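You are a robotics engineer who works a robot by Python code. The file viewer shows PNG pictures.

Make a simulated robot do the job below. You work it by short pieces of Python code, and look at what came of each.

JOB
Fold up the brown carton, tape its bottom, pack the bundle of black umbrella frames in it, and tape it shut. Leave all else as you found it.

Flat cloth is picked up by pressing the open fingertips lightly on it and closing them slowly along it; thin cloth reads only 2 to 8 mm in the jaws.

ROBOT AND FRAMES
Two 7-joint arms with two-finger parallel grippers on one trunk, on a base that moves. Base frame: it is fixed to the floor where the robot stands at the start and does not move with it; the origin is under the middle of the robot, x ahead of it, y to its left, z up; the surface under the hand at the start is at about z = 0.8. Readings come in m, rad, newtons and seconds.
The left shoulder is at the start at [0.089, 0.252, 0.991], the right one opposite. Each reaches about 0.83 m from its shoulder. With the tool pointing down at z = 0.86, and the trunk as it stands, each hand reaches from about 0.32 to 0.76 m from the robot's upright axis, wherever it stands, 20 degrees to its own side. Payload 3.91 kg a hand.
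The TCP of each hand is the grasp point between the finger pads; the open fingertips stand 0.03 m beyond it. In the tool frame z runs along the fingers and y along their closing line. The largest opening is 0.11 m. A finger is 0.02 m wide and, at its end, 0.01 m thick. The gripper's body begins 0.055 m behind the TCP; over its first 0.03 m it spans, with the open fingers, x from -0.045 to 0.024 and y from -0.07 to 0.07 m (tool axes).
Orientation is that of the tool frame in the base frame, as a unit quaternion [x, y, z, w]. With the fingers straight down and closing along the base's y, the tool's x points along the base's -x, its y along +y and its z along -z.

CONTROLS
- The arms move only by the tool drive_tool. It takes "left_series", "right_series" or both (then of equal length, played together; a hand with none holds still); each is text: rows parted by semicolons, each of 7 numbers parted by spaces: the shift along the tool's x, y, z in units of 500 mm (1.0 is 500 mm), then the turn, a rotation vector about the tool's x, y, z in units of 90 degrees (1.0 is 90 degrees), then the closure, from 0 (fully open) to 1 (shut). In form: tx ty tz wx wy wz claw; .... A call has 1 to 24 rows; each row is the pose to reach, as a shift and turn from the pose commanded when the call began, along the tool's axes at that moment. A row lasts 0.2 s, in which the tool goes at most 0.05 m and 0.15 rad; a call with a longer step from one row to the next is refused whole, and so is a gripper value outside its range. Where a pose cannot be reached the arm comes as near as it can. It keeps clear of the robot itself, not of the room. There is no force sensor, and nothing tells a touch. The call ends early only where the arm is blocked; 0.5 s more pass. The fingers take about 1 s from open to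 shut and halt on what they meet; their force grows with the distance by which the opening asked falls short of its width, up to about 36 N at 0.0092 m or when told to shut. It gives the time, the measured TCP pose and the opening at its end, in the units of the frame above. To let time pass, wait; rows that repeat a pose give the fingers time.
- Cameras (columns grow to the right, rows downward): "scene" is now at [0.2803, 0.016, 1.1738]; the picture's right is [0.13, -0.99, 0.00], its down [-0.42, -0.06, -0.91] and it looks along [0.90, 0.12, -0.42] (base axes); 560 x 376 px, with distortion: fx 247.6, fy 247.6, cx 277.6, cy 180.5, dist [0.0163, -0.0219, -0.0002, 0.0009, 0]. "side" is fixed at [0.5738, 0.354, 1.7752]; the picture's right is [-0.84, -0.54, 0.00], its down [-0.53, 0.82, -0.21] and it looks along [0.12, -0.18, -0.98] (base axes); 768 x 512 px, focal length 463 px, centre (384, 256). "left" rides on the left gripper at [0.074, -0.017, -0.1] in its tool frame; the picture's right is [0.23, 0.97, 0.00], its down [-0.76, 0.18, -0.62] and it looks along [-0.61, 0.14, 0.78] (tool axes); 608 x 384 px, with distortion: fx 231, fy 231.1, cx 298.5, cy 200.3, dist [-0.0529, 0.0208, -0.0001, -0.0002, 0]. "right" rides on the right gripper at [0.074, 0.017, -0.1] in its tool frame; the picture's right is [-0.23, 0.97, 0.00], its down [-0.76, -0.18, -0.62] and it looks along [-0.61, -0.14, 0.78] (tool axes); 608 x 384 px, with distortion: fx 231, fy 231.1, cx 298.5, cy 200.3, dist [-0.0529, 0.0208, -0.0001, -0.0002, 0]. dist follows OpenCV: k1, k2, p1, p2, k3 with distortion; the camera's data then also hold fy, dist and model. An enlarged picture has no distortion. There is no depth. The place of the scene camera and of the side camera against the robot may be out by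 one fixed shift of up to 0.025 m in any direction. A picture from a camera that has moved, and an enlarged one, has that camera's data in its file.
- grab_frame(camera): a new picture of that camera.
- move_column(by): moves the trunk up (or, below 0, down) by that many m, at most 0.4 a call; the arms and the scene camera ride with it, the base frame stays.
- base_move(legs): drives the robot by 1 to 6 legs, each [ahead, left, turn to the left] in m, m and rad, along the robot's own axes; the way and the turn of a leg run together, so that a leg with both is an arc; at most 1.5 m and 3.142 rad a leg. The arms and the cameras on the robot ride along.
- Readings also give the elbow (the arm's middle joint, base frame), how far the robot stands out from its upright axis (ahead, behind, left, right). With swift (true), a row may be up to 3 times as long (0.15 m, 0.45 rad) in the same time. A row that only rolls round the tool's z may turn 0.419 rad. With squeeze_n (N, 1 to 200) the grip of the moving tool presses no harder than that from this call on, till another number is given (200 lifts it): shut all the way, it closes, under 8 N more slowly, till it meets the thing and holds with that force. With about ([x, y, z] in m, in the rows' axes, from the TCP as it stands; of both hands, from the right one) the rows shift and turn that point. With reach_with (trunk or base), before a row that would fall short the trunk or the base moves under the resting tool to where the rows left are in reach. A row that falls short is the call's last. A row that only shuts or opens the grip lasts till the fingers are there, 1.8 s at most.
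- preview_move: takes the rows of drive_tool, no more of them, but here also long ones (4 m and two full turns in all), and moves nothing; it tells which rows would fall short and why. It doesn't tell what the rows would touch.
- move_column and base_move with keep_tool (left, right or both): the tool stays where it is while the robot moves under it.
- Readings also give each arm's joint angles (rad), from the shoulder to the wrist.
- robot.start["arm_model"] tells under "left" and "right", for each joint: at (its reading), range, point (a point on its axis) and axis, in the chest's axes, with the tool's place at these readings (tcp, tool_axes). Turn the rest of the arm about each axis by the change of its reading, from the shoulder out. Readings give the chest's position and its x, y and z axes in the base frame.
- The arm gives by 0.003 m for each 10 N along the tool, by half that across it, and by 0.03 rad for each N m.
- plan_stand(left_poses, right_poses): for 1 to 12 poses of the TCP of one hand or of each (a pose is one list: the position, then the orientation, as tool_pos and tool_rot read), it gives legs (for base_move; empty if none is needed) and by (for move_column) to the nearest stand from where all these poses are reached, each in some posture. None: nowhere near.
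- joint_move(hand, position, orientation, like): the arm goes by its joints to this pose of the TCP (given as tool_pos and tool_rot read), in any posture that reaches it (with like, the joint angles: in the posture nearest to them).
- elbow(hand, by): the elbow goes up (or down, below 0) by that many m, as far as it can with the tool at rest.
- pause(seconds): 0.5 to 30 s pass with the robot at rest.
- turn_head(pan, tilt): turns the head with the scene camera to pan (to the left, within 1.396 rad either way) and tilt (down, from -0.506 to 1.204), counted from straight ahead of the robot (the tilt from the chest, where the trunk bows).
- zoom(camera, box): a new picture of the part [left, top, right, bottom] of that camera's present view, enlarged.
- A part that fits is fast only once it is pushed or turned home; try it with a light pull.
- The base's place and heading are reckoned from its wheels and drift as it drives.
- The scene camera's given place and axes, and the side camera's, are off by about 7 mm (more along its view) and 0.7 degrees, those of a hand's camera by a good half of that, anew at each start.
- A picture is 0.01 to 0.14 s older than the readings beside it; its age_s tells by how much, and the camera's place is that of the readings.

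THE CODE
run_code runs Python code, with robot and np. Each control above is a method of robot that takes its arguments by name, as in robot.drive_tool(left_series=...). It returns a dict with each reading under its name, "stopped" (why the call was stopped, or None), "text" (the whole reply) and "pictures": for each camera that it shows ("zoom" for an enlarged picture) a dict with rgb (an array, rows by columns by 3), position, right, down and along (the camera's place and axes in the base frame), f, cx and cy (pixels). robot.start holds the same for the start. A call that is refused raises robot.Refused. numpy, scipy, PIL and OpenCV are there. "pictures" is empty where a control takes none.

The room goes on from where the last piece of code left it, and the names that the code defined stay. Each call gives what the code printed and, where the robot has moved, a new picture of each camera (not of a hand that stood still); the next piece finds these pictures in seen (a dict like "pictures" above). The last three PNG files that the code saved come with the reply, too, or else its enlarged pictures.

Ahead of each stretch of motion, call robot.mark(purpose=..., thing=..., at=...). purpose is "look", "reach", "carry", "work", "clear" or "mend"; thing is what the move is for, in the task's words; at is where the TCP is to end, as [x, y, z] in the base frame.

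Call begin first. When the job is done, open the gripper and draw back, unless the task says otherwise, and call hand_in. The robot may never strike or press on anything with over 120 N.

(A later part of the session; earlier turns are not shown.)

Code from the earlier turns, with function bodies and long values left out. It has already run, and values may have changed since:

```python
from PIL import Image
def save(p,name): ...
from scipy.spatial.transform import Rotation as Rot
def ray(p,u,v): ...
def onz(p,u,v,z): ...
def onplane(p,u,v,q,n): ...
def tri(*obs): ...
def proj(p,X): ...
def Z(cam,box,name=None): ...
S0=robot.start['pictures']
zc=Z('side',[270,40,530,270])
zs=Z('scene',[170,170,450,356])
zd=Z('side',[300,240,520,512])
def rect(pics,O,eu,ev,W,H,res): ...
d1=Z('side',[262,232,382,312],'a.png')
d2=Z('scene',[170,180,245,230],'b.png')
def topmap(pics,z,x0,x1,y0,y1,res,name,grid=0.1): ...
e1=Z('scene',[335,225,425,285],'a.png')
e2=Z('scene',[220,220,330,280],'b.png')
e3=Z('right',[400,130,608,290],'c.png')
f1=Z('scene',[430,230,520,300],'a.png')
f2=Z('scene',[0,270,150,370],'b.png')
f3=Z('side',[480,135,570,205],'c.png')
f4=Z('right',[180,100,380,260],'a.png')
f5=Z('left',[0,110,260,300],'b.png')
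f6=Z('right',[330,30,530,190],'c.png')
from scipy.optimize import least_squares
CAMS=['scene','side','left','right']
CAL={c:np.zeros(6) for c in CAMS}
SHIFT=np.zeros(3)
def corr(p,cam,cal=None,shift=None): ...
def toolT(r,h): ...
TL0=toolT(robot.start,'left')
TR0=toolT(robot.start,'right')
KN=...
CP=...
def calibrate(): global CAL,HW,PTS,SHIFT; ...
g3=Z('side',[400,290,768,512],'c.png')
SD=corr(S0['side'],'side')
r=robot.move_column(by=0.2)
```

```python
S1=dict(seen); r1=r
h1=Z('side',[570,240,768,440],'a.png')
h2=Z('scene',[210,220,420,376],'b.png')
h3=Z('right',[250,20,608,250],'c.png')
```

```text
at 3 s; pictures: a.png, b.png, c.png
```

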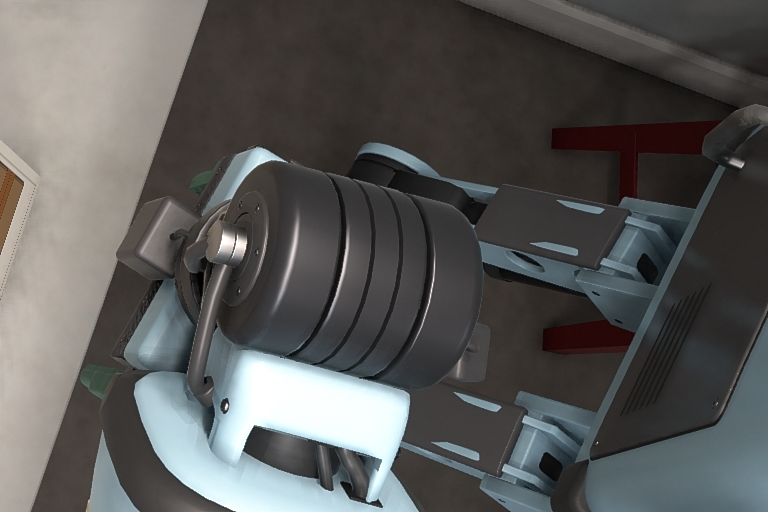

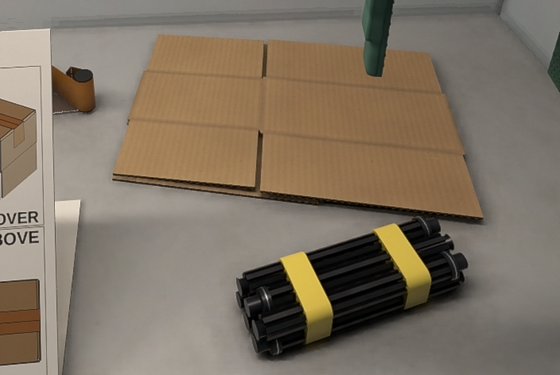

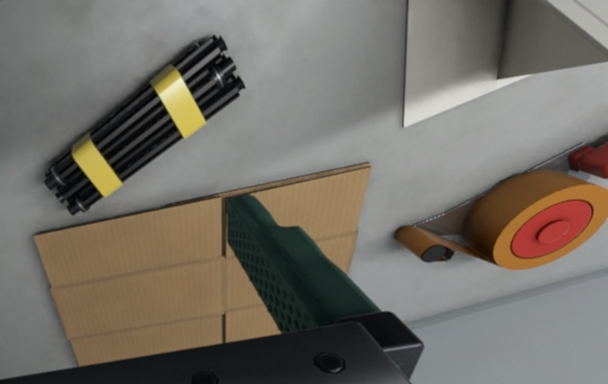

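```python
h4=Z('right',[470,90,608,200],'a.png')
h5=Z('left',[40,70,560,290],'b.png')
h6=Z('side',[515,75,635,155],'c.png')
```

```text
at 3 s; pictures: a.png, b.png, c.png
```

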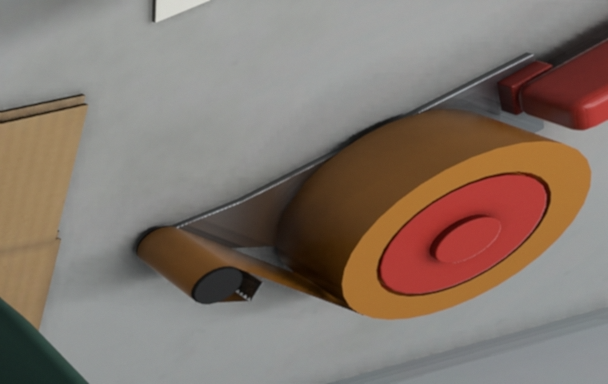

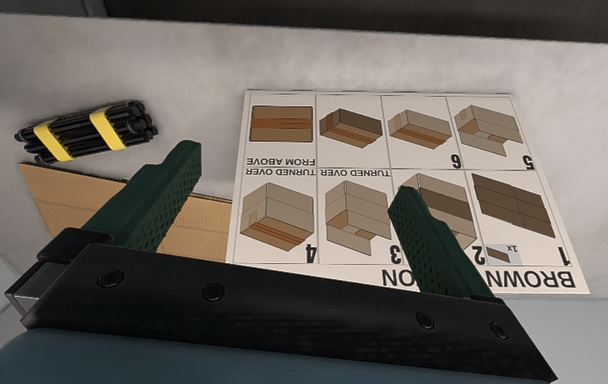

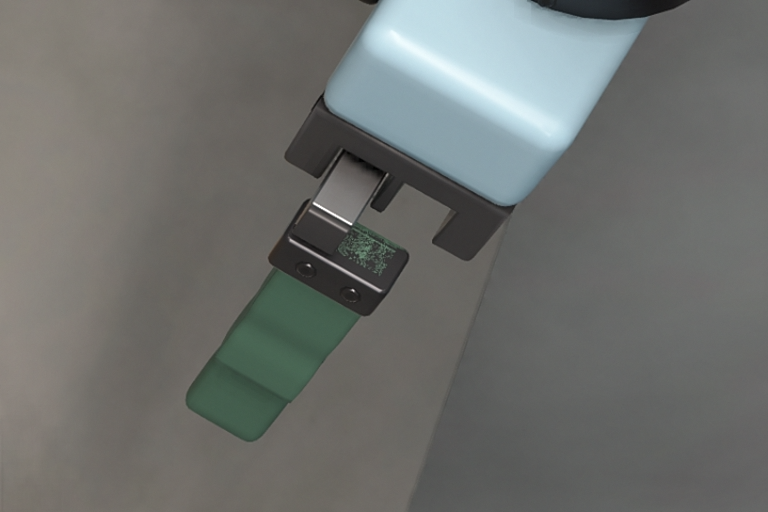

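```python
TR1=toolT(r1,'right');TL1=toolT(r1,'left')
KN+=[('side',h6,(219,422),TR1,0,.063,.029),('scene',h2,(381,76),TR1,1,.056,.03)]
CP['nl']+=[('scene',h2,(113,174)),('right',h4,(86,104))]
CP['nr']+=[('scene',h2,(483,216)),('right',h3,(34,236)),('left',h5,(17,162))]
CP['cardbr']+=[('left',h5,(245,91))]
CP['notch']+=[('right',h4,(60,238))]
CP['fl']+=[('scene',h2,(159,35))]
CP['roller']+=[('scene',h2,(82,76)),('right',h4,(217,285))]
CP['cardtr']+=[('scene',h2,(50,30))]
CP['slotn']+=[('scene',h2,(261,132))]
CP['fr']=[('side',zc,(366,33)),('scene',h2,(430,53))]
CP['cbase']=[('side',zd,(361,71)),('scene',h2,(79,201)),('right',h4,(156,21))]
CP['blade']=[('side',d1,(361,146)),('scene',d2,(302,148)),('right',h4,(251,301))]
CP['hub']=[('side',d1,(226,434)),('right',h4,(469,240))]
calibrate()
SD=corr(S0['side'],'side')
print('stool',onz(SD,685,295,0),onz(SD,682,373,0))
c5=corr(h5,'left');print('card BL',onz(c5,480,93,0.803),'TL',onz(c5,590,294,1.063))
print('front edge',onz(SD,575,170,.8),onz(SD,523,316,.8),onz(SD,458,511,.8))
print('back edge',onz(SD,120,511,.8),onz(SD,368,2,.8))
print('right edge',onz(SD,410,1,.8),onz(SD,577,58,.8))
AM=robot.start['arm_model']
def chestT(r): return np.array(r['chest position']),np.array(r['chest axes']).T
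def fk(h,q,ch):
    m=AM[h];P=np.array(m['point'],float);A=np.array(m['axis'],float);A/=np.linalg.norm(A,axis=1)[:,None]
    R=np.eye(3);t=np.zeros(3);pts=[];axs=[]
    for i in range(7):
        pts.append(R@P[i]+t);axs.append(R@A[i])
        Ri=Rot.from_rotvec(A[i]*(q[i]-m['at'][i])).as_matrix()
        t=t+R@(P[i]-Ri@P[i]);R=R@Ri
    tcp=R@np.array(m['tcp'])+t;Rt=R@Rot.from_matrix(np.array(m['tool_axes']).T).as_matrix()
    c,Rc=ch
    return Rc@tcp+c,Rc@Rt,np.array(pts)@Rc.T+c,np.array(axs)@Rc.T
for h in('left','right'):
    p,R,pts,ax=fk(h,r1[h+'_joint angles'],chestT(r1));print(h,p,r1[h+'_tool_pos'],Rot.from_matrix(R).as_quat(),pts,r1[h+'_elbow'])
```

```text
cost 21.242549865917123 max 2.550392443695601
{'scene': array([ 0.0034,  0.0035,  0.0008,  0.0065, -0.0108,  0.0022]), 'side': array([-0.0006,  0.0016, -0.0067,  0.0038, -0.0055, -0.0125]), 'left': array([ 0.0011, -0.001 , -0.0009,  0.0002,  0.0017, -0.0041]), 'right': array([-0.0015, -0.0002, -0.0084,  0.001 , -0.0024,  0.0002])} [-0.0129 -0.0089 -0.0117] 0.009495154573205367
{'nl': array([0.6659, 0.1639, 0.8078]), 'nr': array([ 0.6637, -0.2386,  0.8107]), 'cardbr': array([0.4465, 0.1532, 0.8026]), 'notch': array([0.75  , 0.1667, 0.8072]), 'fl': array([0.9343, 0.1622, 0.8041]), 'cardtr': array([0.5912, 0.183 , 1.0638]), 'roller': array([0.7706, 0.2286, 0.8549]), 'slotn': array([ 0.75  , -0.0024,  0.8112]), 'fr': array([ 0.9329, -0.2424,  0.812 ]), 'cbase': array([0.6311, 0.1931, 0.8018]), 'blade': array([0.7868, 0.2509, 0.8543]), 'hub': array([0.7676, 0.3488, 0.8577])}
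stool [-0.2641 -0.4895  0.    ] [-0.3815 -0.219   0.    ]
card BL [0.3631 0.5138 0.803 ] TL [0.5029 0.6055 1.063 ]
front edge [ 0.4353 -0.231   0.8   ] [0.3697 0.1156 0.8   ] [0.2877 0.5064 0.8   ]
back edge [0.8256 0.8649 0.8   ] [ 1.0667 -0.3387  0.8   ]
right edge [ 0.9826 -0.3978  0.8   ] [ 0.5672 -0.4837  0.8   ]
left [0.4019 0.2335 1.1453] [0.4011, 0.2331, 1.146] [-0.0011  1.      0.0006 -0.0012] [[0.0477 0.182  1.1917]
 [0.0477 0.252  1.1917]
 [0.1134 0.3272 1.1898]
 [0.2869 0.4852 1.1994]
 [0.3422 0.4127 1.247 ]
 [0.4024 0.2332 1.3353]
 [0.4023 0.2333 1.2803]] [0.289, 0.4855, 1.1996]
right [ 0.5306 -0.134   1.1324] [0.5307, -0.1338, 1.1322] [-0.0002  1.     -0.0002  0.0001] [[ 0.0477 -0.182   1.1917]
 [ 0.0477 -0.252   1.1917]
 [ 0.1393 -0.2918  1.1886]
 [ 0.364  -0.36    1.1943]
 [ 0.4352 -0.2973  1.2339]
 [ 0.5305 -0.1339  1.3225]
 [ 0.5306 -0.1339  1.2674]] [0.3639, -0.3638, 1.1944]
at 3 s; pictures: none, as the robot has not moved
```

```python
from scipy.spatial.transform import Slerp
ST={'r':r1}; CMD={h:toolT(r1,h) for h in('left','right')}; GR={'left':0.,'right':0.}
def U(v): v=np.array(v,float);return v/np.linalg.norm(v)
def Rzx(z,x):
    z=U(z);x=np.array(x,float);x=U(x-(x@z)*z);return np.stack([x,np.cross(z,x),z],1)
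def Rzy(z,y):
    z=U(z);y=np.array(y,float);y=U(y-(y@z)*z);return np.stack([np.cross(y,z),y,z],1)
def RX(d): return Rot.from_rotvec([np.radians(d),0,0]).as_matrix()
def RY(d): return Rot.from_rotvec([0,np.radians(d),0]).as_matrix()
def RZ(d): return Rot.from_rotvec([0,0,np.radians(d)]).as_matrix()
DOWN=Rzx([0,0,-1],[-1,0,0])
def rv(R): return Rot.from_matrix(R).as_rotvec()
def ik(h,p,R,q0,ch,iters=60,elbow_goal=None):
    q=np.array(q0,float);lo,hi=np.array(AM[h]['range']).T
    for it in range(iters):
        P,Rt,pts,ax=fk(h,q,ch);e=np.concatenate([p-P,0.3*rv(R@Rt.T)])
        if np.linalg.norm(e)<2e-4 and elbow_goal is None: break
        J=np.concatenate([np.cross(ax,P-pts).T,0.3*ax.T]);w=np.ones(7)
        for k in range(3):
            Jw=J*w;dq=w*(Jw.T@np.linalg.solve(Jw@Jw.T+1e-4*np.eye(6),e))
            if elbow_goal is not None and it<iters-8:
                Je=np.cross(ax,pts[3]-pts).T.copy();Je[:,3:]=0
                N=np.diag(w)-np.linalg.pinv(Jw,1e-3)@Jw;dq=dq+N@(3*Je.T@(elbow_goal-pts[3]))
            bad=((q+dq>hi)|(q+dq<lo))&(w>0)&((q>=hi-1e-3)|(q<=lo+1e-3))
            if not bad.any():break
            w[bad]=0
        m=np.abs(dq).max()
        if m>0.3:dq*=0.3/m
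        q=np.clip(q+dq,lo,hi)
    P,Rt,pts,ax=fk(h,q,ch)
    return q,np.linalg.norm(p-P),np.linalg.norm(rv(R@Rt.T))
def hand_spheres(h,P,R,w=0.11):
    s=-1 if h=='left' else 1
    L=[((0,0,-.19),.056),((0,0,-.135),.046),((.074,.017*s,-.105),.026),((-.06,0,-.12),.024)]
    for y in(-.05,0,.05):
        for x in(-.025,.004): L+=[((x,y,-.075),.022)]
    return [(P+R@np.array(c),r) for c,r in L]
def arm_spheres(h,q,ch):
    P,R,pts,ax=fk(h,q,ch);S=[]
    for t in np.linspace(0,1,6): S.append((pts[1]*(1-t)+pts[3]*t,.062))
    for t,r in zip(np.linspace(.15,.85,6),(.055,.055,.065,.07,.07,.06)): S.append((pts[3]*(1-t)+pts[5]*t,r))
    return S+hand_spheres(h,P,R)
CO=np.array([0.4465,0.1532,0.803]);CU=U([0.5029-0.5912,0.6055-0.183,0]);CV=np.array([0.5912,0.183,1.0638])-CO;CV-=(CV@CU)*CU;CH=np.linalg.norm(CV);CV/=CH
def d_card(X):
    v=X-CO;a=np.clip(v@CU,0,.435);b=np.clip(v@CV,0,CH);return np.linalg.norm(v-a*CU-b*CV)
WU=U([0.9826-0.5672,-0.3978+0.4837,0]);WV=np.array([-WU[1],WU[0],0])
def d_right(X): return (X-np.array([0.5672,-0.4837,0]))@WV
def d_back(X): return (np.array([1.0667,-0.3387,0])-X)@WU
def d_table(X):
    f=(np.array([0.3697,0.1156,0])-X)@WU
    return X[2]-0.8 if f<0 else np.hypot(f,max(X[2]-.8,0))
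def clear(S):
    return {n:round(float(min(f(c)-r for c,r in S)),3) for n,f in(('card',d_card),('rwall',d_right),('back',d_back),('table',d_table))}
def chest_at(x,y,th,up=0.2):
    a=np.radians(np.interp(up,[0,.2,.264],[36.2,20.7,15.7]));cx=np.interp(up,[0,.2,.264],[.0737,.029,.008])
    Rb=RZ(th);return np.array([x,y,0])+Rb@np.array([cx,0,1.003+up*.98]),Rb@RY(np.degrees(a))
def family(h,p,R,ch,q0=None,show=True):
    q0=ST['r'][h+'_joint angles'] if q0 is None else q0;out=[]
    sh=ch[0]+ch[1]@np.array(AM[h]['point'][1]);W=p-0.19*R[:,2];ax=U(W-sh);up=U(np.array([0,0,1.])-ax[2]*ax);o=np.cross(up,ax)*(1 if h=='left' else -1)
    for ang in(-90,-60,-30,0,30,60):
        g=(sh+W)/2+0.25*(np.cos(np.radians(ang))*o+np.sin(np.radians(ang))*up)
        q,ep,er=ik(h,p,R,q0,ch,80,g);E=fk(h,q,ch)[2][3];c=clear(arm_spheres(h,q,ch));out.append((q,ep,er,E,c))
        if show: print(' ',ang,'err %.3f %.2f'%(ep,er),'q',np.round(q,2),'E',np.round(E,2),c)
    return out
RL=RX(-8)@DOWN; RR=Rzx([0,0,-1],[0,-1,0]);print(RL[:,2])
for b in[(0.22,0.03,0),(0.26,0.05,0)]:
    ch=chest_at(*b);print(b)
    print('L0');family('left',np.array([.8,.115,.838]),RL,ch)
    print('R0');family('right',np.array([.8,-.252,.83]),RR,ch)
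```

```text
[ 0.     -0.1392 -0.9903]
(0.22, 0.03, 0)
L0
  -90 err 0.000 0.00 q [ 1.09 -0.15 -0.23  1.12  0.18 -1.82  0.32] E [0.51 0.22 0.97] {'card': -0.046, 'rwall': 0.474, 'back': 0.083, 'table': 0.083}
  -60 err 0.000 0.00 q [ 1.2   0.08 -0.66  1.11  0.65 -1.71  0.57] E [0.53 0.29 0.99] {'card': -0.056, 'rwall': 0.474, 'back': 0.083, 'table': 0.083}
  -30 err 0.000 0.00 q [ 1.4   0.24 -1.13  1.11  1.08 -1.49  0.75] E [0.56 0.33 1.04] {'card': -0.049, 'rwall': 0.474, 'back': 0.083, 'table': 0.083}
  0 err 0.000 0.00 q [ 1.66  0.29 -1.64  1.11  1.49 -1.23  0.83] E [0.58 0.35 1.1 ] {'card': -0.015, 'rwall': 0.474, 'back': 0.083, 'table': 0.083}
  30 err 0.000 0.00 q [ 1.91  0.21 -2.13  1.11  1.94 -0.96  0.79] E [0.6  0.33 1.17] {'card': 0.048, 'rwall': 0.474, 'back': 0.083, 'table': 0.083}
  60 err 0.000 0.00 q [ 2.08  0.04 -2.56  1.12  2.46 -0.75  0.59] E [0.6  0.28 1.22] {'card': 0.059, 'rwall': 0.474, 'back': 0.083, 'table': 0.083}
R0
  -90 err 0.000 0.00 q [ 1.04  0.07 -0.    1.21  0.06 -1.89 -1.59] E [ 0.5  -0.24  0.95] {'card': 0.35, 'rwall': 0.085, 'back': 0.168, 'table': 0.083}
  -60 err 0.000 0.00 q [ 1.1   0.33 -0.44  1.21  0.54 -1.8  -1.3 ] E [ 0.5  -0.32  0.97] {'card': 0.401, 'rwall': 0.085, 'back': 0.168, 'table': 0.083}
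  -30 err 0.000 0.00 q [ 1.29  0.55 -0.95  1.21  0.98 -1.6  -1.08] E [ 0.52 -0.37  1.03] {'card': 0.419, 'rwall': 0.056, 'back': 0.168, 'table': 0.083}
  0 err 0.000 0.00 q [ 1.6   0.63 -1.54  1.21  1.37 -1.33 -0.97] E [ 0.54 -0.4   1.1 ] {'card': 0.419, 'rwall': 0.031, 'back': 0.168, 'table': 0.083}
  30 err 0.000 0.00 q [ 1.92  0.56 -2.13  1.21  1.77 -1.04 -0.97] E [ 0.56 -0.38  1.17] {'card': 0.419, 'rwall': 0.042, 'back': 0.168, 'table': 0.083}
  60 err 0.000 0.00 q [ 2.1   0.4  -2.57  1.21  2.19 -0.81 -1.1 ] E [ 0.58 -0.34  1.22] {'card': 0.413, 'rwall': 0.078, 'back': 0.168, 'table': 0.083}
(0.26, 0.05, 0)
L0
  -90 err 0.000 0.00 q [ 0.97 -0.17 -0.28  1.31  0.16 -1.9   0.38] E [0.52 0.24 0.94] {'card': -0.053, 'rwall': 0.474, 'back': 0.083, 'table': 0.079}
  -60 err 0.000 0.00 q [ 1.11  0.09 -0.69  1.31  0.64 -1.77  0.69] E [0.55 0.31 0.96] {'card': -0.037, 'rwall': 0.474, 'back': 0.083, 'table': 0.083}
  -30 err 0.000 0.00 q [ 1.35  0.28 -1.15  1.31  1.06 -1.53  0.9 ] E [0.59 0.37 1.02] {'card': -0.046, 'rwall': 0.474, 'back': 0.083, 'table': 0.083}
  0 err 0.000 0.00 q [ 1.66  0.33 -1.66  1.31  1.44 -1.22  1.  ] E [0.62 0.38 1.1 ] {'card': -0.005, 'rwall': 0.474, 'back': 0.083, 'table': 0.083}
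  30 err 0.000 0.00 q [ 1.96  0.22 -2.16  1.31  1.86 -0.9   0.97] E [0.64 0.35 1.18] {'card': 0.06, 'rwall': 0.474, 'back': 0.083, 'table': 0.083}
  60 err 0.000 0.00 q [ 2.15  0.03 -2.57  1.31  2.38 -0.65  0.75] E [0.64 0.3  1.24] {'card': 0.081, 'rwall': 0.474, 'back': 0.083, 'table': 0.083}
R0
  -90 err 0.000 0.00 q [ 0.91  0.08  0.05  1.43  0.05 -1.98 -1.64] E [ 0.51 -0.23  0.93] {'card': 0.334, 'rwall': 0.085, 'back': 0.168, 'table': 0.063}
  -60 err 0.000 0.00 q [ 0.96  0.39 -0.35  1.43  0.54 -1.88 -1.29] E [ 0.51 -0.32  0.95] {'card': 0.402, 'rwall': 0.085, 'back': 0.168, 'table': 0.083}
  -30 err 0.000 0.00 q [ 1.17  0.66 -0.87  1.43  0.98 -1.64 -1.04] E [ 0.52 -0.39  1.02] {'card': 0.419, 'rwall': 0.041, 'back': 0.168, 'table': 0.083}
  0 err 0.000 0.00 q [ 1.56  0.78 -1.51  1.43  1.33 -1.33 -0.9 ] E [ 0.55 -0.41  1.1 ] {'card': 0.419, 'rwall': 0.01, 'back': 0.168, 'table': 0.083}
  30 err 0.000 0.00 q [ 1.96  0.69 -2.17  1.43  1.69 -1.   -0.88] E [ 0.58 -0.4   1.18] {'card': 0.419, 'rwall': 0.022, 'back': 0.168, 'table': 0.083}
  60 err 0.000 0.00 q [ 2.16  0.53 -2.57  1.43  2.02 -0.76 -0.97] E [ 0.6  -0.36  1.23] {'card': 0.419, 'rwall': 0.056, 'back': 0.168, 'table': 0.083}
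at 3 s; pictures: none, as the robot has not moved
```

```python
cg=corr(g3,'side')
print('toe',onz(cg,338,99,0.02),onz(cg,318,132,0.02),'heel',onz(cg,407,200,0.02),onz(cg,352,305,0.02))
ch1=corr(h1,'side')
for z in (.4,.5,.6): print('knee',z,onz(ch1,352,165,z))
for z in (.8,.9,1.): print('belly',z,onz(ch1,590,455,z),onz(ch1,720,165,z))
k1=Z('left',[0,0,608,120],'a.png')
save(S0['left'],'b.png')
Image.fromarray(np.clip((np.asarray(S0['left']['rgb'])/255.)**0.5*255,0,255).astype(np.uint8)).resize((1216,768)).save('b.png')
pv=robot.preview_move(left_series='-0.1 0 0 0 0 0 0');print(pv.keys(),pv['text'])
```

```text
toe [ 0.0984 -0.1584  0.02  ] [ 0.0996 -0.0869  0.02  ] heel [-0.0887 -0.0698  0.02  ] [-0.093   0.1391  0.02  ]
knee 0.4 [ 0.1054 -0.1447  0.4   ]
knee 0.5 [ 0.1386 -0.1087  0.5   ]
knee 0.6 [ 0.1717 -0.0728  0.6   ]
belly 0.8 [-0.0208  0.0976  0.8   ] [-0.012 -0.167  0.8  ]
belly 0.9 [0.0391 0.1234 0.9   ] [ 0.047  -0.1139  0.9   ]
belly 1.0 [0.0989 0.1493 1.    ] [ 0.1059 -0.0608  1.    ]
dict_keys(['stopped', 'text', 'every row is in reach', 'pictures']) every row is in reach
at 3 s; pictures: scene, side, a.png, b.png
```

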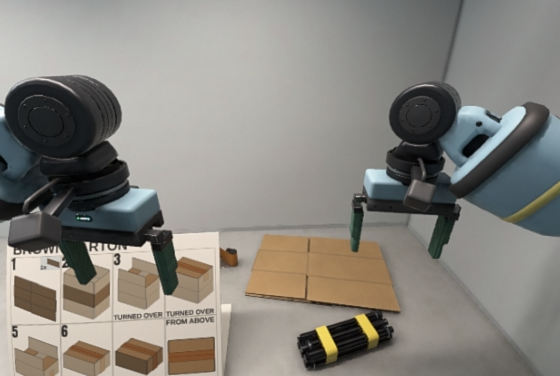

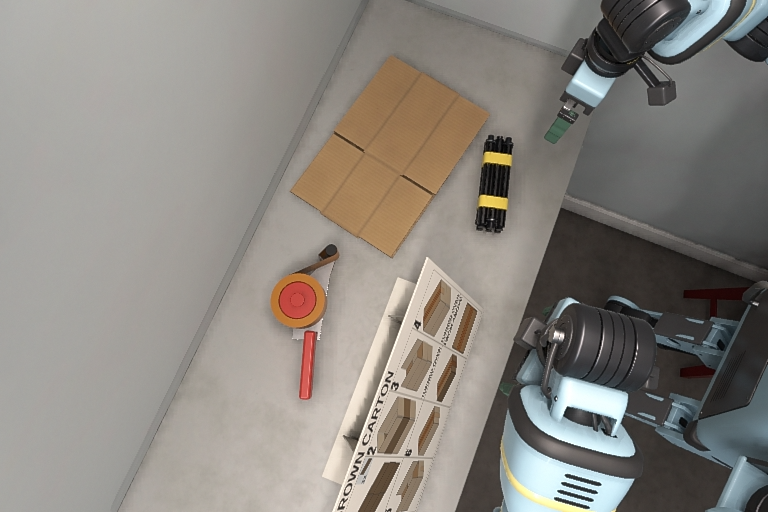

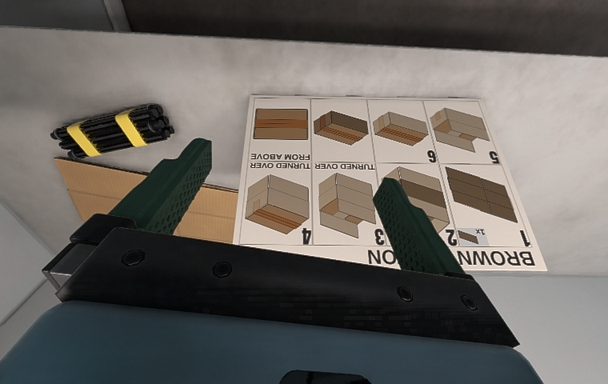

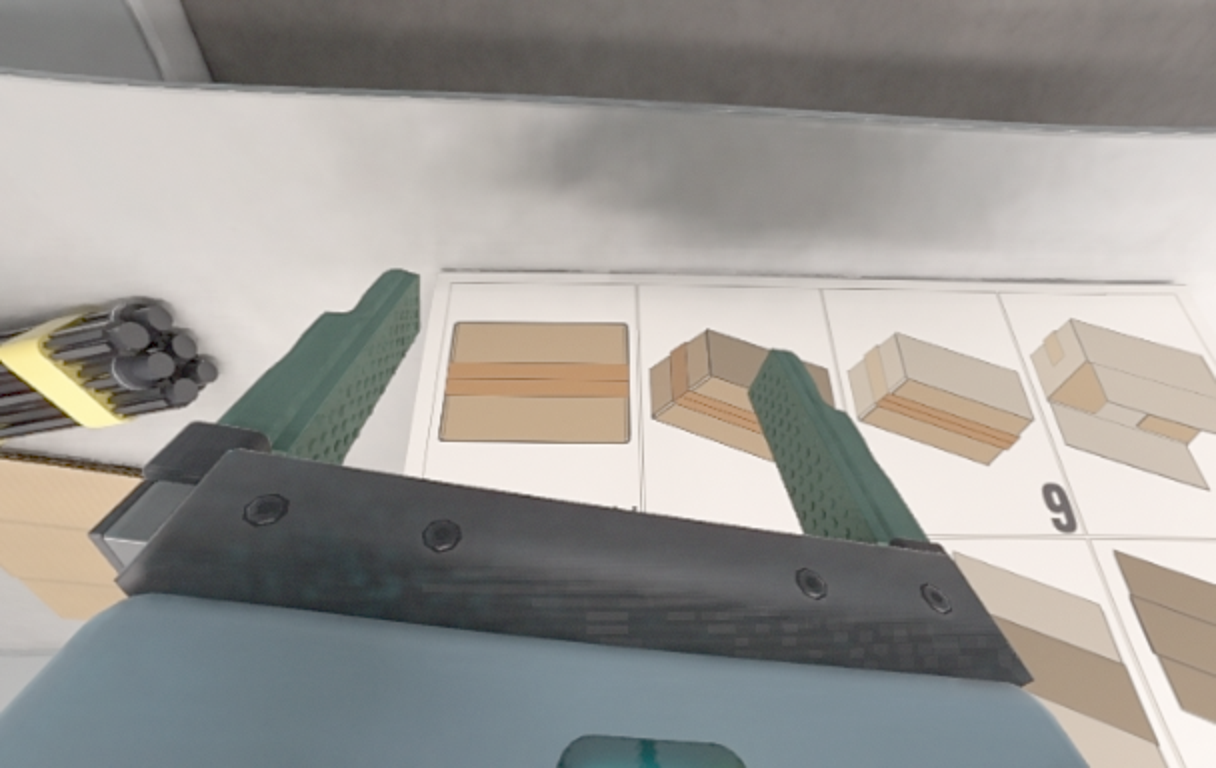

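```python
print(seen['scene']['position'],seen['scene']['along'])
def upd(r,sync=True):
    ST['r']=r
    if sync:
        for h in('left','right'): CMD[h]=toolT(r,h)
    return r
def status(r=None):
    r=ST['r'] if r is None else r
    print('t',r['time_s'],'stopped',r['stopped'],'base',r['robot x, y, heading'],'chest',r['chest position'])
    for h in('left','right'):
        P,R=toolT(r,h);c=CMD[h]
        print(h,P,'err mm',np.round((P-c[0])*1000,1),'rot',np.round(rv(R@c[1].T),3),'w',r[h+'_gripper_width'],'E',r[h+'_elbow'],'q',r[h+'_joint angles'],clear(arm_spheres(h,r[h+'_joint angles'],chestT(r))))
robot.mark(purpose='reach',thing='brown carton',at=[0.67,0.29,1.2])
upd(robot.move_column(by=0.055))
r=upd(robot.base_move(legs=[[0.27,0.06,0.0]]));status()
r=upd(robot.turn_head(pan=-0.2,tilt=0.95));print(r['pictures']['scene']['position'],r['pictures']['scene']['along']) if r['pictures'] else None
```

```text
[0.2062 0.016  1.3886] [ 0.8979  0.1186 -0.4239]
t 10.3 stopped stopped in leg 1: the robot was blocked (the scanner: something stands in the base's way); the commanded pose is now the measured one base [0.1815, 0.0393, 0.0] chest [0.174, 0.04, 1.2553]
left [0.5848 0.2743 1.2015] err mm [0. 0. 0.] rot [0. 0. 0.] w 0.1105 E [0.4448, 0.5142, 1.2562] q [1.696, 0.805, -1.082, 1.93, 1.716, -2.009, 1.154] {'card': 0.146, 'rwall': 0.663, 'back': 0.267, 'table': 0.392}
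right [ 0.7142 -0.0944  1.1879] err mm [0. 0. 0.] rot [0. 0. 0.] w 0.11 E [0.519, -0.297, 1.2515] q [1.693, 0.335, -1.087, 1.292, 1.391, -2.009, 0.904] {'card': 0.301, 'rwall': 0.132, 'back': 0.213, 'table': 0.391}
at 12 s; pictures: scene, right, left, side
```

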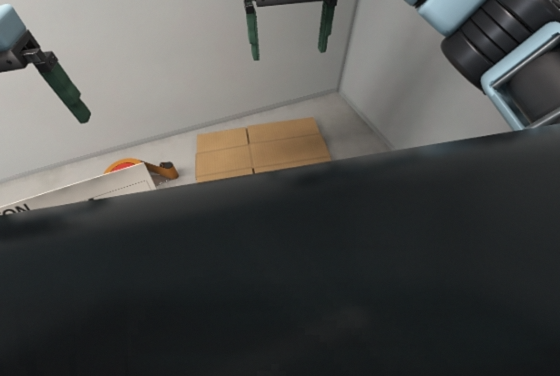

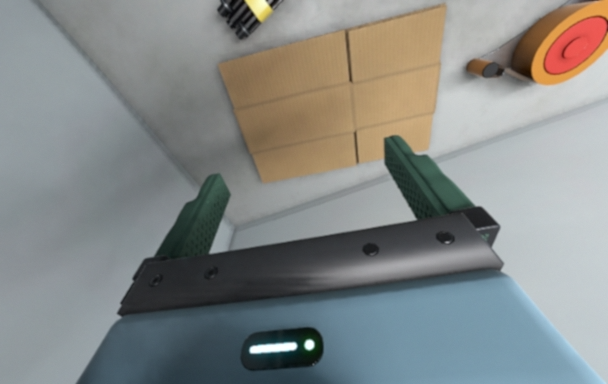

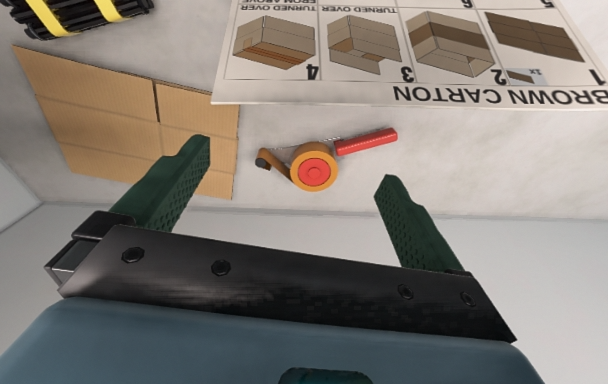

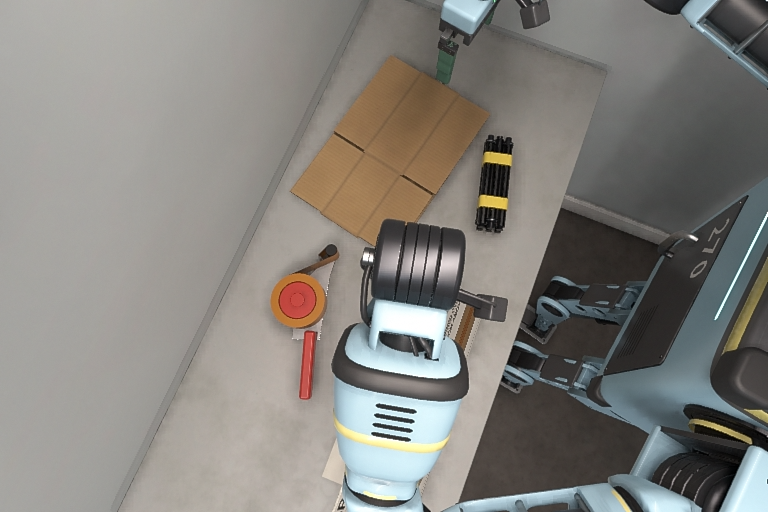

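```python
print(ST['r']['text'])
p=seen['scene'];print({k:v for k,v in p.items() if k!='rgb'})
for uv in[(0,221),(280,170),(559,126)]:
    o,d=ray(p,*uv);print(d,np.degrees(np.arctan2(-d[2],d[0])))
S2=dict(seen)
cl=corr(seen['left'],'left');cr=corr(seen['right'],'right');cs=corr(seen['scene'],'scene')
m1=Z('right',[200,0,608,200],'a.png');m2=Z('left',[0,0,420,230],'b.png');m3=Z('side',[440,120,560,245],'c.png')
for n in PTS: print(n,proj(corr(m1,'right'),PTS[n]),proj(corr(m2,'left'),PTS[n]))
```

```text
time_s: 11.7
left_tool_pos: [0.5848, 0.2743, 1.2015]
left_tool_rot: [-0.002, 1.0, 0.0, 0.001]
left_gripper_width: 0.1105
left_joint angles: [1.696, 0.805, -1.082, 1.93, 1.716, -2.009, 1.154]
left_elbow: [0.4448, 0.5142, 1.2562]
right_tool_pos: [0.7142, -0.0944, 1.188]
right_tool_rot: [-0.002, 1.0, 0.001, 0.0]
right_gripper_width: 0.11
right_joint angles: [1.693, 0.335, -1.087, 1.292, 1.391, -2.009, 0.904]
right_elbow: [0.519, -0.297, 1.2515]
trunk travel left (down, up): [-0.505, 0.009]
robot x, y, heading: [0.1815, 0.0393, 0.0]
stands out: [0.583, 0.28, 0.55, 0.417]
chest position: [0.174, 0.04, 1.2553]
chest axes: [[0.9867, 0.0025, -0.1625], [-0.0026, 1.0, 0.0], [0.1625, 0.0004, 0.9867]]
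head pan, tilt: [-0.201, 0.951]
{'position': array([0.296, 0.022, 1.398]), 'right': array([-0.196 , -0.9806,  0.    ]), 'down': array([-0.7982,  0.1596, -0.5809]), 'along': array([ 0.5696, -0.1139, -0.814 ]), 'f': 247.6, 'cx': 277.6, 'cy': 180.5, 'fy': 247.6, 'dist': array([ 0.0163, -0.0219, -0.0002,  0.0009,  0.    ]), 'model': 'radial', 'age_s': 0.034}
[ 0.432   0.677  -0.5958] 54.055392151549896
[ 0.601  -0.13   -0.7886] 52.69033078784217
[ 0.3379 -0.8304 -0.443 ] 52.66691129511995
nl [[367.5617   8.227 ]] [[344.4701 149.6023]]
nr [[ 26.5796 101.2142]] [[19.3244 68.3996]]
cardbr [[ 401.8986 -384.3434]] [[350.4993 -70.7217]]
notch [[357.8994  94.6926]] [[342.5239 203.7188]]
fl [[335.6544 226.9436]] [[334.0304 289.896 ]]
cardtr [[ 834.3707 -326.7826]] [[302.2283 149.3477]]
roller [[432.7424 106.837 ]] [[375.2359 237.5435]]
slotn [[222.2366 128.8314]] [[229.2748 179.7715]]
fr [[ 92.8495 276.0341]] [[ 98.4562 248.9675]]
cbase [[400.672 -43.388]] [[368.192  128.1703]]
blade [[449.1647 117.2945]] [[387.8901 249.0123]]
hub [[556.3886  75.8785]] [[450.325  252.6117]]
at 12 s; pictures: a.png, b.png, c.png
```

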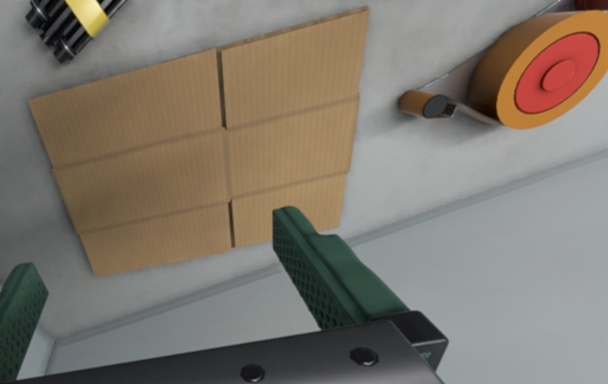

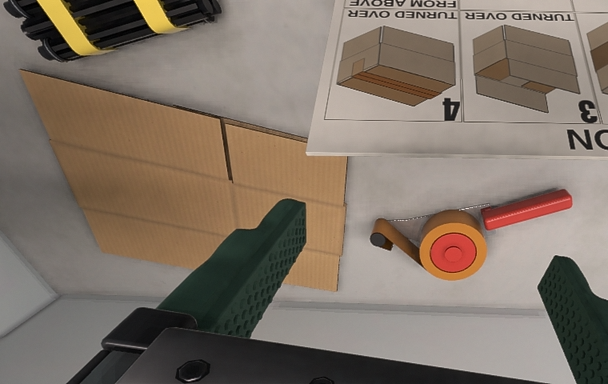

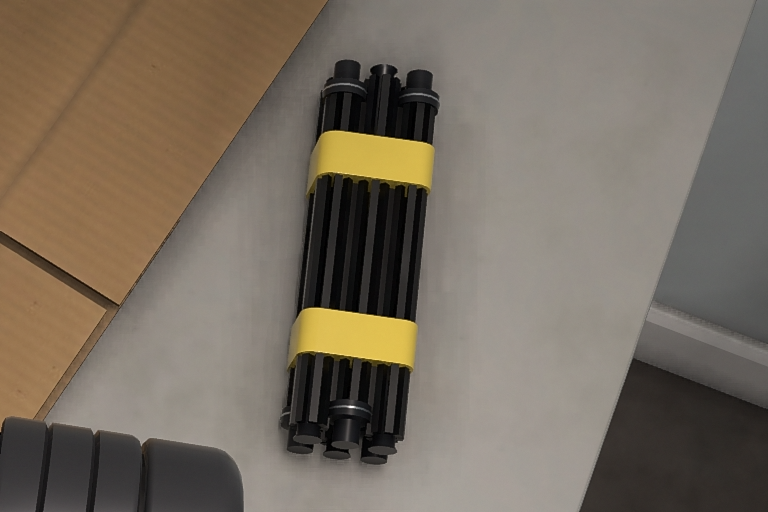

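```python
def chest_at(x,y,th,up=0.2):
    a=np.interp(up,[0,.1,.2,.23,.255],[36.2,30,20.7,16,9.4]);cx=np.interp(up,[0,.1,.2,.23,.255],[.0727,.056,.028,.013,-.0075])
    Rb=RZ(th);return np.array([x,y,0])+Rb@np.array([cx,0,1.003+up*.985]),Rb@RY(a)
def uv(X): X=np.array(X,float);return np.array([(X-np.array([0.3697,0.1156,0]))@WU,d_right(X)])
def xy(u,v,z=0.8):
    o=np.array([0.3697,0.1156,0]);return o+u*WU+(v-d_right(o))*WV+np.array([0,0,z])
c3=corr(m3,'side');c2=corr(h2,'scene');cr3=corr(h3,'right')
print('band1 top corners',tri((c3,300,309),(c2,303,251)),tri((c3,416,321),(c2,331,315)))
print('band2',tri((c3,326,131),(c2,397,223)),tri((c3,434,143),(c2,431,278)))
for n,p_ in[('endR far',(347,62)),('endR near',(420,72)),('endL far',(305,436)),('endL near',(381,447)),('side far',(308,240)),('side near',(426,250))]:
    print(n,onz(c3,*p_,0.838))
print(np.degrees(np.arctan2(WU[1],WU[0])),uv([.1815,.0393,0]))
RL=RX(-6)@DOWN
for b in[(0.1815,0.0393,0,.2),(0.1815,0.0393,-12,.2),(0.1815,0.0393,0,.1),(0.19,0.0,-10,.15)]:
    ch=chest_at(*b);print(b)
    print('L0');family('left',np.array([.775,.115,.838]),RL,ch)
    print('R0');family('right',np.array([.775,-.252,.83]),RY(-15)@RR,ch)
```

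```text
band1 top corners (array([ 0.5813, -0.047 ,  0.8347]), [0.0002, 0.0002]) (array([ 0.5267, -0.0717,  0.8351]), [0.0026, 0.0026])
band2 (array([ 0.6214, -0.1397,  0.8374]), [0.001, 0.001]) (array([ 0.5697, -0.1629,  0.8375]), [0.0013, 0.0013])
endR far [ 0.6322 -0.1786  0.838 ]
endR near [ 0.5968 -0.1952  0.838 ]
endL far [0.5437 0.0118 0.838 ]
endL near [ 0.5085 -0.0047  0.838 ]
side far [ 0.5973 -0.0804  0.838 ]
side near [ 0.5432 -0.1096  0.838 ]
11.683439823974373 [-0.1998  0.5903]
(0.1815, 0.0393, 0, 0.2)
L0
  -90 err 0.000 0.00 q [ 1.16 -0.18 -0.24  0.98  0.15 -1.77  0.33] E [0.48 0.23 0.99] {'card': -0.04, 'rwall': 0.476, 'back': 0.108, 'table': 0.085}
  -60 err 0.000 0.00 q [ 1.26  0.02 -0.68  0.98  0.62 -1.67  0.55] E [0.5  0.28 1.  ] {'card': -0.054, 'rwall': 0.476, 'back': 0.108, 'table': 0.085}
  -30 err 0.000 0.00 q [ 1.44  0.16 -1.14  0.98  1.06 -1.49  0.72] E [0.53 0.32 1.05] {'card': -0.049, 'rwall': 0.476, 'back': 0.108, 'table': 0.085}
  0 err 0.000 0.00 q [ 1.67  0.2  -1.63  0.98  1.49 -1.26  0.79] E [0.55 0.33 1.1 ] {'card': -0.023, 'rwall': 0.476, 'back': 0.108, 'table': 0.085}
  30 err 0.000 0.00 q [ 1.88  0.14 -2.11  0.98  1.94 -1.02  0.75] E [0.56 0.31 1.16] {'card': 0.016, 'rwall': 0.476, 'back': 0.108, 'table': 0.085}
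  60 err 0.000 0.00 q [ 2.03 -0.01 -2.53  0.98  2.44 -0.84  0.59] E [0.56 0.27 1.2 ] {'card': 0.027, 'rwall': 0.476, 'back': 0.108, 'table': 0.085}
R0
  -90 err 0.000 0.00 q [ 0.92  0.06  0.05  1.39  0.04 -1.69 -1.63] E [ 0.43 -0.23  0.93] {'card': 0.34, 'rwall': 0.095, 'back': 0.213, 'table': 0.066}
  -60 err 0.000 0.00 q [ 0.97  0.37 -0.37  1.39  0.46 -1.61 -1.3 ] E [ 0.43 -0.32  0.95] {'card': 0.386, 'rwall': 0.095, 'back': 0.213, 'table': 0.068}
  -30 err 0.000 0.00 q [ 1.19  0.63 -0.89  1.39  0.83 -1.4  -1.02] E [ 0.45 -0.39  1.01] {'card': 0.393, 'rwall': 0.055, 'back': 0.213, 'table': 0.068}
  0 err 0.000 0.00 q [ 1.56  0.74 -1.52  1.39  1.15 -1.12 -0.83] E [ 0.48 -0.41  1.1 ] {'card': 0.393, 'rwall': 0.024, 'back': 0.213, 'table': 0.068}
  30 err 0.000 0.00 q [ 1.94  0.65 -2.17  1.39  1.47 -0.8  -0.73] E [ 0.51 -0.4   1.18] {'card': 0.393, 'rwall': 0.037, 'back': 0.213, 'table': 0.068}
  60 err 0.000 0.00 q [ 2.13  0.49 -2.57  1.39  1.76 -0.56 -0.75] E [ 0.53 -0.35  1.23] {'card': 0.393, 'rwall': 0.072, 'back': 0.213, 'table': 0.068}
(0.1815, 0.0393, -12, 0.2)
L0
  -90 err 0.000 0.00 q [ 0.99 -0.02 -0.08  1.33  0.14 -1.92  0.34] E [0.49 0.22 0.94] {'card': -0.045, 'rwall': 0.476, 'back': 0.108, 'table': 0.079}
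  -60 err 0.000 0.00 q [ 1.07  0.26 -0.5   1.33  0.62 -1.8   0.65] E [0.52 0.3  0.96] {'card': -0.051, 'rwall': 0.476, 'back': 0.108, 'table': 0.085}
  -30 err 0.000 0.00 q [ 1.29  0.49 -1.    1.33  1.04 -1.56  0.87] E [0.56 0.35 1.02] {'card': -0.041, 'rwall': 0.476, 'back': 0.108, 'table': 0.085}
  0 err 0.000 0.00 q [ 1.63  0.57 -1.58  1.33  1.42 -1.25  0.98] E [0.59 0.37 1.1 ] {'card': -0.009, 'rwall': 0.476, 'back': 0.108, 'table': 0.085}
  30 err 0.000 0.00 q [ 1.95  0.48 -2.16  1.33  1.82 -0.93  0.96] E [0.61 0.34 1.18] {'card': 0.048, 'rwall': 0.476, 'back': 0.108, 'table': 0.085}
  60 err 0.000 0.00 q [ 2.14  0.31 -2.57  1.33  2.25 -0.7   0.8 ] E [0.61 0.29 1.24] {'card': 0.056, 'rwall': 0.476, 'back': 0.108, 'table': 0.085}
R0
  -90 err 0.000 0.00 q [ 1.1  -0.08 -0.15  1.08  0.05 -1.56 -1.61] E [ 0.42 -0.24  0.97] {'card': 0.352, 'rwall': 0.095, 'back': 0.213, 'table': 0.068}
  -60 err 0.000 0.00 q [ 1.19  0.15 -0.59  1.08  0.47 -1.49 -1.35] E [ 0.42 -0.31  0.99] {'card': 0.381, 'rwall': 0.095, 'back': 0.213, 'table': 0.068}
  -30 err 0.000 0.00 q [ 1.38  0.32 -1.08  1.08  0.87 -1.32 -1.14] E [ 0.44 -0.35  1.03] {'card': 0.393, 'rwall': 0.092, 'back': 0.213, 'table': 0.068}
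  0 err 0.000 0.00 q [ 1.63  0.38 -1.61  1.08  1.25 -1.09 -1.  ] E [ 0.45 -0.37  1.1 ] {'card': 0.393, 'rwall': 0.069, 'back': 0.213, 'table': 0.068}
  30 err 0.000 0.00 q [ 1.88  0.3  -2.13  1.08  1.65 -0.83 -0.96] E [ 0.48 -0.36  1.16] {'card': 0.393, 'rwall': 0.079, 'back': 0.213, 'table': 0.068}
  60 err 0.000 0.00 q [ 2.05  0.15 -2.56  1.08  2.13 -0.6  -1.07] E [ 0.49 -0.32  1.21] {'card': 0.389, 'rwall': 0.095, 'back': 0.213, 'table': 0.068}
(0.1815, 0.0393, 0, 0.1)
L0
  -90 err 0.000 0.00 q [ 1.42  0.01 -0.53  1.29  0.57 -2.01  0.63] E [0.53 0.28 0.9 ] {'card': -0.042, 'rwall': 0.476, 'back': 0.108, 'table': 0.042}
  -60 err 0.000 0.00 q [ 1.46  0.07 -0.63  1.29  0.69 -1.96  0.69] E [0.54 0.3  0.91] {'card': -0.045, 'rwall': 0.476, 'back': 0.108, 'table': 0.052}
  -30 err 0.000 0.00 q [ 1.69  0.26 -1.09  1.29  1.15 -1.71  0.89] E [0.56 0.35 0.97] {'card': -0.045, 'rwall': 0.476, 'back': 0.108, 'table': 0.085}
  0 err 0.000 0.00 q [ 1.99  0.33 -1.6   1.29  1.55 -1.4   0.96] E [0.58 0.37 1.06] {'card': -0.036, 'rwall': 0.476, 'back': 0.108, 'table': 0.085}
  30 err 0.000 0.00 q [ 2.28  0.25 -2.1   1.29  1.97 -1.09  0.9 ] E [0.58 0.35 1.14] {'card': 0.016, 'rwall': 0.476, 'back': 0.108, 'table': 0.085}
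  60 err 0.000 0.00 q [ 2.49  0.06 -2.53  1.29  2.49 -0.85  0.67] E [0.57 0.29 1.2 ] {'card': 0.031, 'rwall': 0.476, 'back': 0.108, 'table': 0.085}
R0
  -90 err 0.000 0.00 q [ 1.14  0.1   0.02  1.65  0.1  -2.01 -1.58] E [ 0.47 -0.25  0.84] {'card': 0.339, 'rwall': 0.095, 'back': 0.213, 'table': -0.023}
  -60 err 0.000 0.00 q [ 1.19  0.42 -0.33  1.65  0.54 -1.9  -1.22] E [ 0.47 -0.34  0.87] {'card': 0.393, 'rwall': 0.095, 'back': 0.213, 'table': 0.006}
  -30 err 0.000 0.00 q [ 1.43  0.73 -0.83  1.65  0.94 -1.63 -0.92] E [ 0.47 -0.42  0.95] {'card': 0.393, 'rwall': 0.021, 'back': 0.213, 'table': 0.068}
  0 err 0.000 0.00 q [ 1.9   0.87 -1.53  1.65  1.24 -1.29 -0.75] E [ 0.49 -0.45  1.05] {'card': 0.393, 'rwall': -0.01, 'back': 0.213, 'table': 0.068}
  30 err 0.000 0.00 q [ 2.39  0.76 -2.24  1.65  1.54 -0.92 -0.68] E [ 0.51 -0.42  1.15] {'card': 0.393, 'rwall': 0.009, 'back': 0.213, 'table': 0.068}
  60 err 0.000 0.00 q [ 2.57  0.6  -2.57  1.65  1.75 -0.7  -0.7 ] E [ 0.52 -0.39  1.2 ] {'card': 0.393, 'rwall': 0.042, 'back': 0.213, 'table': 0.068}
(0.19, 0.0, -10, 0.15)
L0
  -90 err 0.000 0.00 q [ 1.11  0.25 -0.35  1.52  0.57 -2.01  0.59] E [0.53 0.27 0.91] {'card': -0.036, 'rwall': 0.476, 'back': 0.108, 'table': 0.043}
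  -60 err 0.000 0.00 q [ 1.14  0.32 -0.45  1.52  0.68 -1.96  0.66] E [0.53 0.29 0.92] {'card': -0.039, 'rwall': 0.476, 'back': 0.108, 'table': 0.053}
  -30 err 0.000 0.00 q [ 1.38  0.58 -0.94  1.52  1.1  -1.67  0.9 ] E [0.56 0.36 0.99] {'card': -0.042, 'rwall': 0.476, 'back': 0.108, 'table': 0.085}
  0 err 0.000 0.00 q [ 1.78  0.69 -1.56  1.52  1.45 -1.33  1.  ] E [0.59 0.38 1.08] {'card': -0.025, 'rwall': 0.476, 'back': 0.108, 'table': 0.085}
  30 err 0.000 0.00 q [ 2.18  0.59 -2.19  1.52  1.82 -0.97  0.98] E [0.61 0.35 1.17] {'card': 0.042, 'rwall': 0.476, 'back': 0.108, 'table': 0.085}
  60 err 0.000 0.00 q [ 2.37  0.41 -2.57  1.52  2.19 -0.73  0.83] E [0.61 0.3  1.23] {'card': 0.055, 'rwall': 0.476, 'back': 0.108, 'table': 0.085}
R0
  -90 err 0.000 0.00 q [ 1.12 -0.1  -0.17  1.36  0.02 -1.78 -1.54] E [ 0.44 -0.26  0.9 ] {'card': 0.361, 'rwall': 0.095, 'back': 0.213, 'table': 0.041}
  -60 err 0.000 0.00 q [ 1.23  0.18 -0.58  1.36  0.47 -1.7  -1.22] E [ 0.45 -0.35  0.93] {'card': 0.393, 'rwall': 0.095, 'back': 0.213, 'table': 0.066}
  -30 err 0.000 0.00 q [ 1.46  0.4  -1.07  1.36  0.87 -1.49 -0.95] E [ 0.46 -0.41  0.99] {'card': 0.393, 'rwall': 0.032, 'back': 0.213, 'table': 0.068}
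  0 err 0.000 0.00 q [ 1.79  0.47 -1.61  1.36  1.22 -1.2  -0.78] E [ 0.48 -0.43  1.07] {'card': 0.393, 'rwall': 0.005, 'back': 0.213, 'table': 0.068}
  30 err 0.000 0.00 q [ 2.11  0.37 -2.16  1.36  1.58 -0.87 -0.72] E [ 0.5  -0.41  1.16] {'card': 0.393, 'rwall': 0.023, 'back': 0.213, 'table': 0.068}
  60 err 0.000 0.00 q [ 2.31  0.18 -2.57  1.36  1.98 -0.59 -0.81] E [ 0.52 -0.36  1.21] {'card': 0.393, 'rwall': 0.072, 'back': 0.213, 'table': 0.068}
at 12 s; pictures: none, as the robot has not moved
```

```python
def best(h,p,R,ch,q0=None):
    F=family(h,p,R,ch,q0,False);F=[f for f in F if f[1]<.002 and f[2]<.02]
    if not F: return None
    return max(F,key=lambda f:min(f[4].values()))
for v in(.59,.53,.48):
  for th in(0,-6,-12):
    for up in(.15,.2):
        B=xy(-.2,v);ch=chest_at(B[0],B[1],th,up)
        a=best('left',np.array([.775,.115,.838]),RL,ch);b=best('right',np.array([.775,-.252,.83]),RR,ch)
        print(v,th,up,B[:2],None if a is None else (a[4]['card'],round(a[0][3],2)),None if b is None else (b[4]['rwall'],round(b[0][3],2),np.round(b[3],2)))
```

```text
0.59 0 0.15 [0.1813 0.039 ] (0.032, np.float64(1.16)) (0.081, np.float64(1.28), array([ 0.54, -0.34,  1.2 ]))
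0.59 0 0.2 [0.1813 0.039 ] (0.027, np.float64(0.98)) (0.09, np.float64(1.12), array([ 0.47, -0.24,  0.97]))
0.59 -6 0.15 [0.1813 0.039 ] (0.047, np.float64(1.33)) (0.09, np.float64(1.12), array([ 0.48, -0.31,  0.96]))
0.59 -6 0.2 [0.1813 0.039 ] (0.044, np.float64(1.17)) (0.09, np.float64(0.92), array([ 0.47, -0.24,  0.99]))
0.59 -12 0.15 [0.1813 0.039 ] (0.057, np.float64(1.47)) (0.09, np.float64(0.92), array([ 0.47, -0.25,  0.97]))
0.59 -12 0.2 [0.1813 0.039 ] (0.056, np.float64(1.33)) (0.09, np.float64(0.65), array([ 0.47, -0.25,  1.03]))
0.53 0 0.15 [ 0.1935 -0.0198] (0.039, np.float64(1.32)) (0.078, np.float64(1.36), array([ 0.5 , -0.35,  0.93]))
0.53 0 0.2 [ 0.1935 -0.0198] (0.038, np.float64(1.16)) (0.09, np.float64(1.2), array([ 0.47, -0.27,  0.95]))
0.53 -6 0.15 [ 0.1935 -0.0198] (0.049, np.float64(1.46)) (0.088, np.float64(1.2), array([ 0.49, -0.35,  0.95]))
0.53 -6 0.2 [ 0.1935 -0.0198] (0.049, np.float64(1.32)) (0.09, np.float64(1.02), array([ 0.47, -0.27,  0.98]))
0.53 -12 0.15 [ 0.1935 -0.0198] (0.058, np.float64(1.59)) (0.09, np.float64(1.02), array([ 0.47, -0.28,  0.95]))
0.53 -12 0.2 [ 0.1935 -0.0198] (0.059, np.float64(1.46)) (0.09, np.float64(0.79), array([ 0.47, -0.28,  1.01]))
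0.48 0 0.15 [ 0.2036 -0.0687] (0.04, np.float64(1.41)) (0.072, np.float64(1.39), array([ 0.51, -0.36,  0.91]))
0.48 0 0.2 [ 0.2036 -0.0687] (0.04, np.float64(1.26)) (0.09, np.float64(1.24), array([ 0.48, -0.3 ,  0.95]))
0.48 -6 0.15 [ 0.2036 -0.0687] (0.048, np.float64(1.55)) (0.09, np.float64(1.24), array([ 0.49, -0.3 ,  0.92]))
0.48 -6 0.2 [ 0.2036 -0.0687] (0.05, np.float64(1.41)) (0.09, np.float64(1.06), array([ 0.47, -0.3 ,  0.97]))
0.48 -12 0.15 [ 0.2036 -0.0687] (0.054, np.float64(1.67)) (0.09, np.float64(1.06), array([ 0.48, -0.3 ,  0.95]))
0.48 -12 0.2 [ 0.2036 -0.0687] (0.057, np.float64(1.53)) (0.09, np.float64(0.85), array([ 0.47, -0.3 ,  1.  ]))
at 12 s; pictures: none, as the robot has not moved
```

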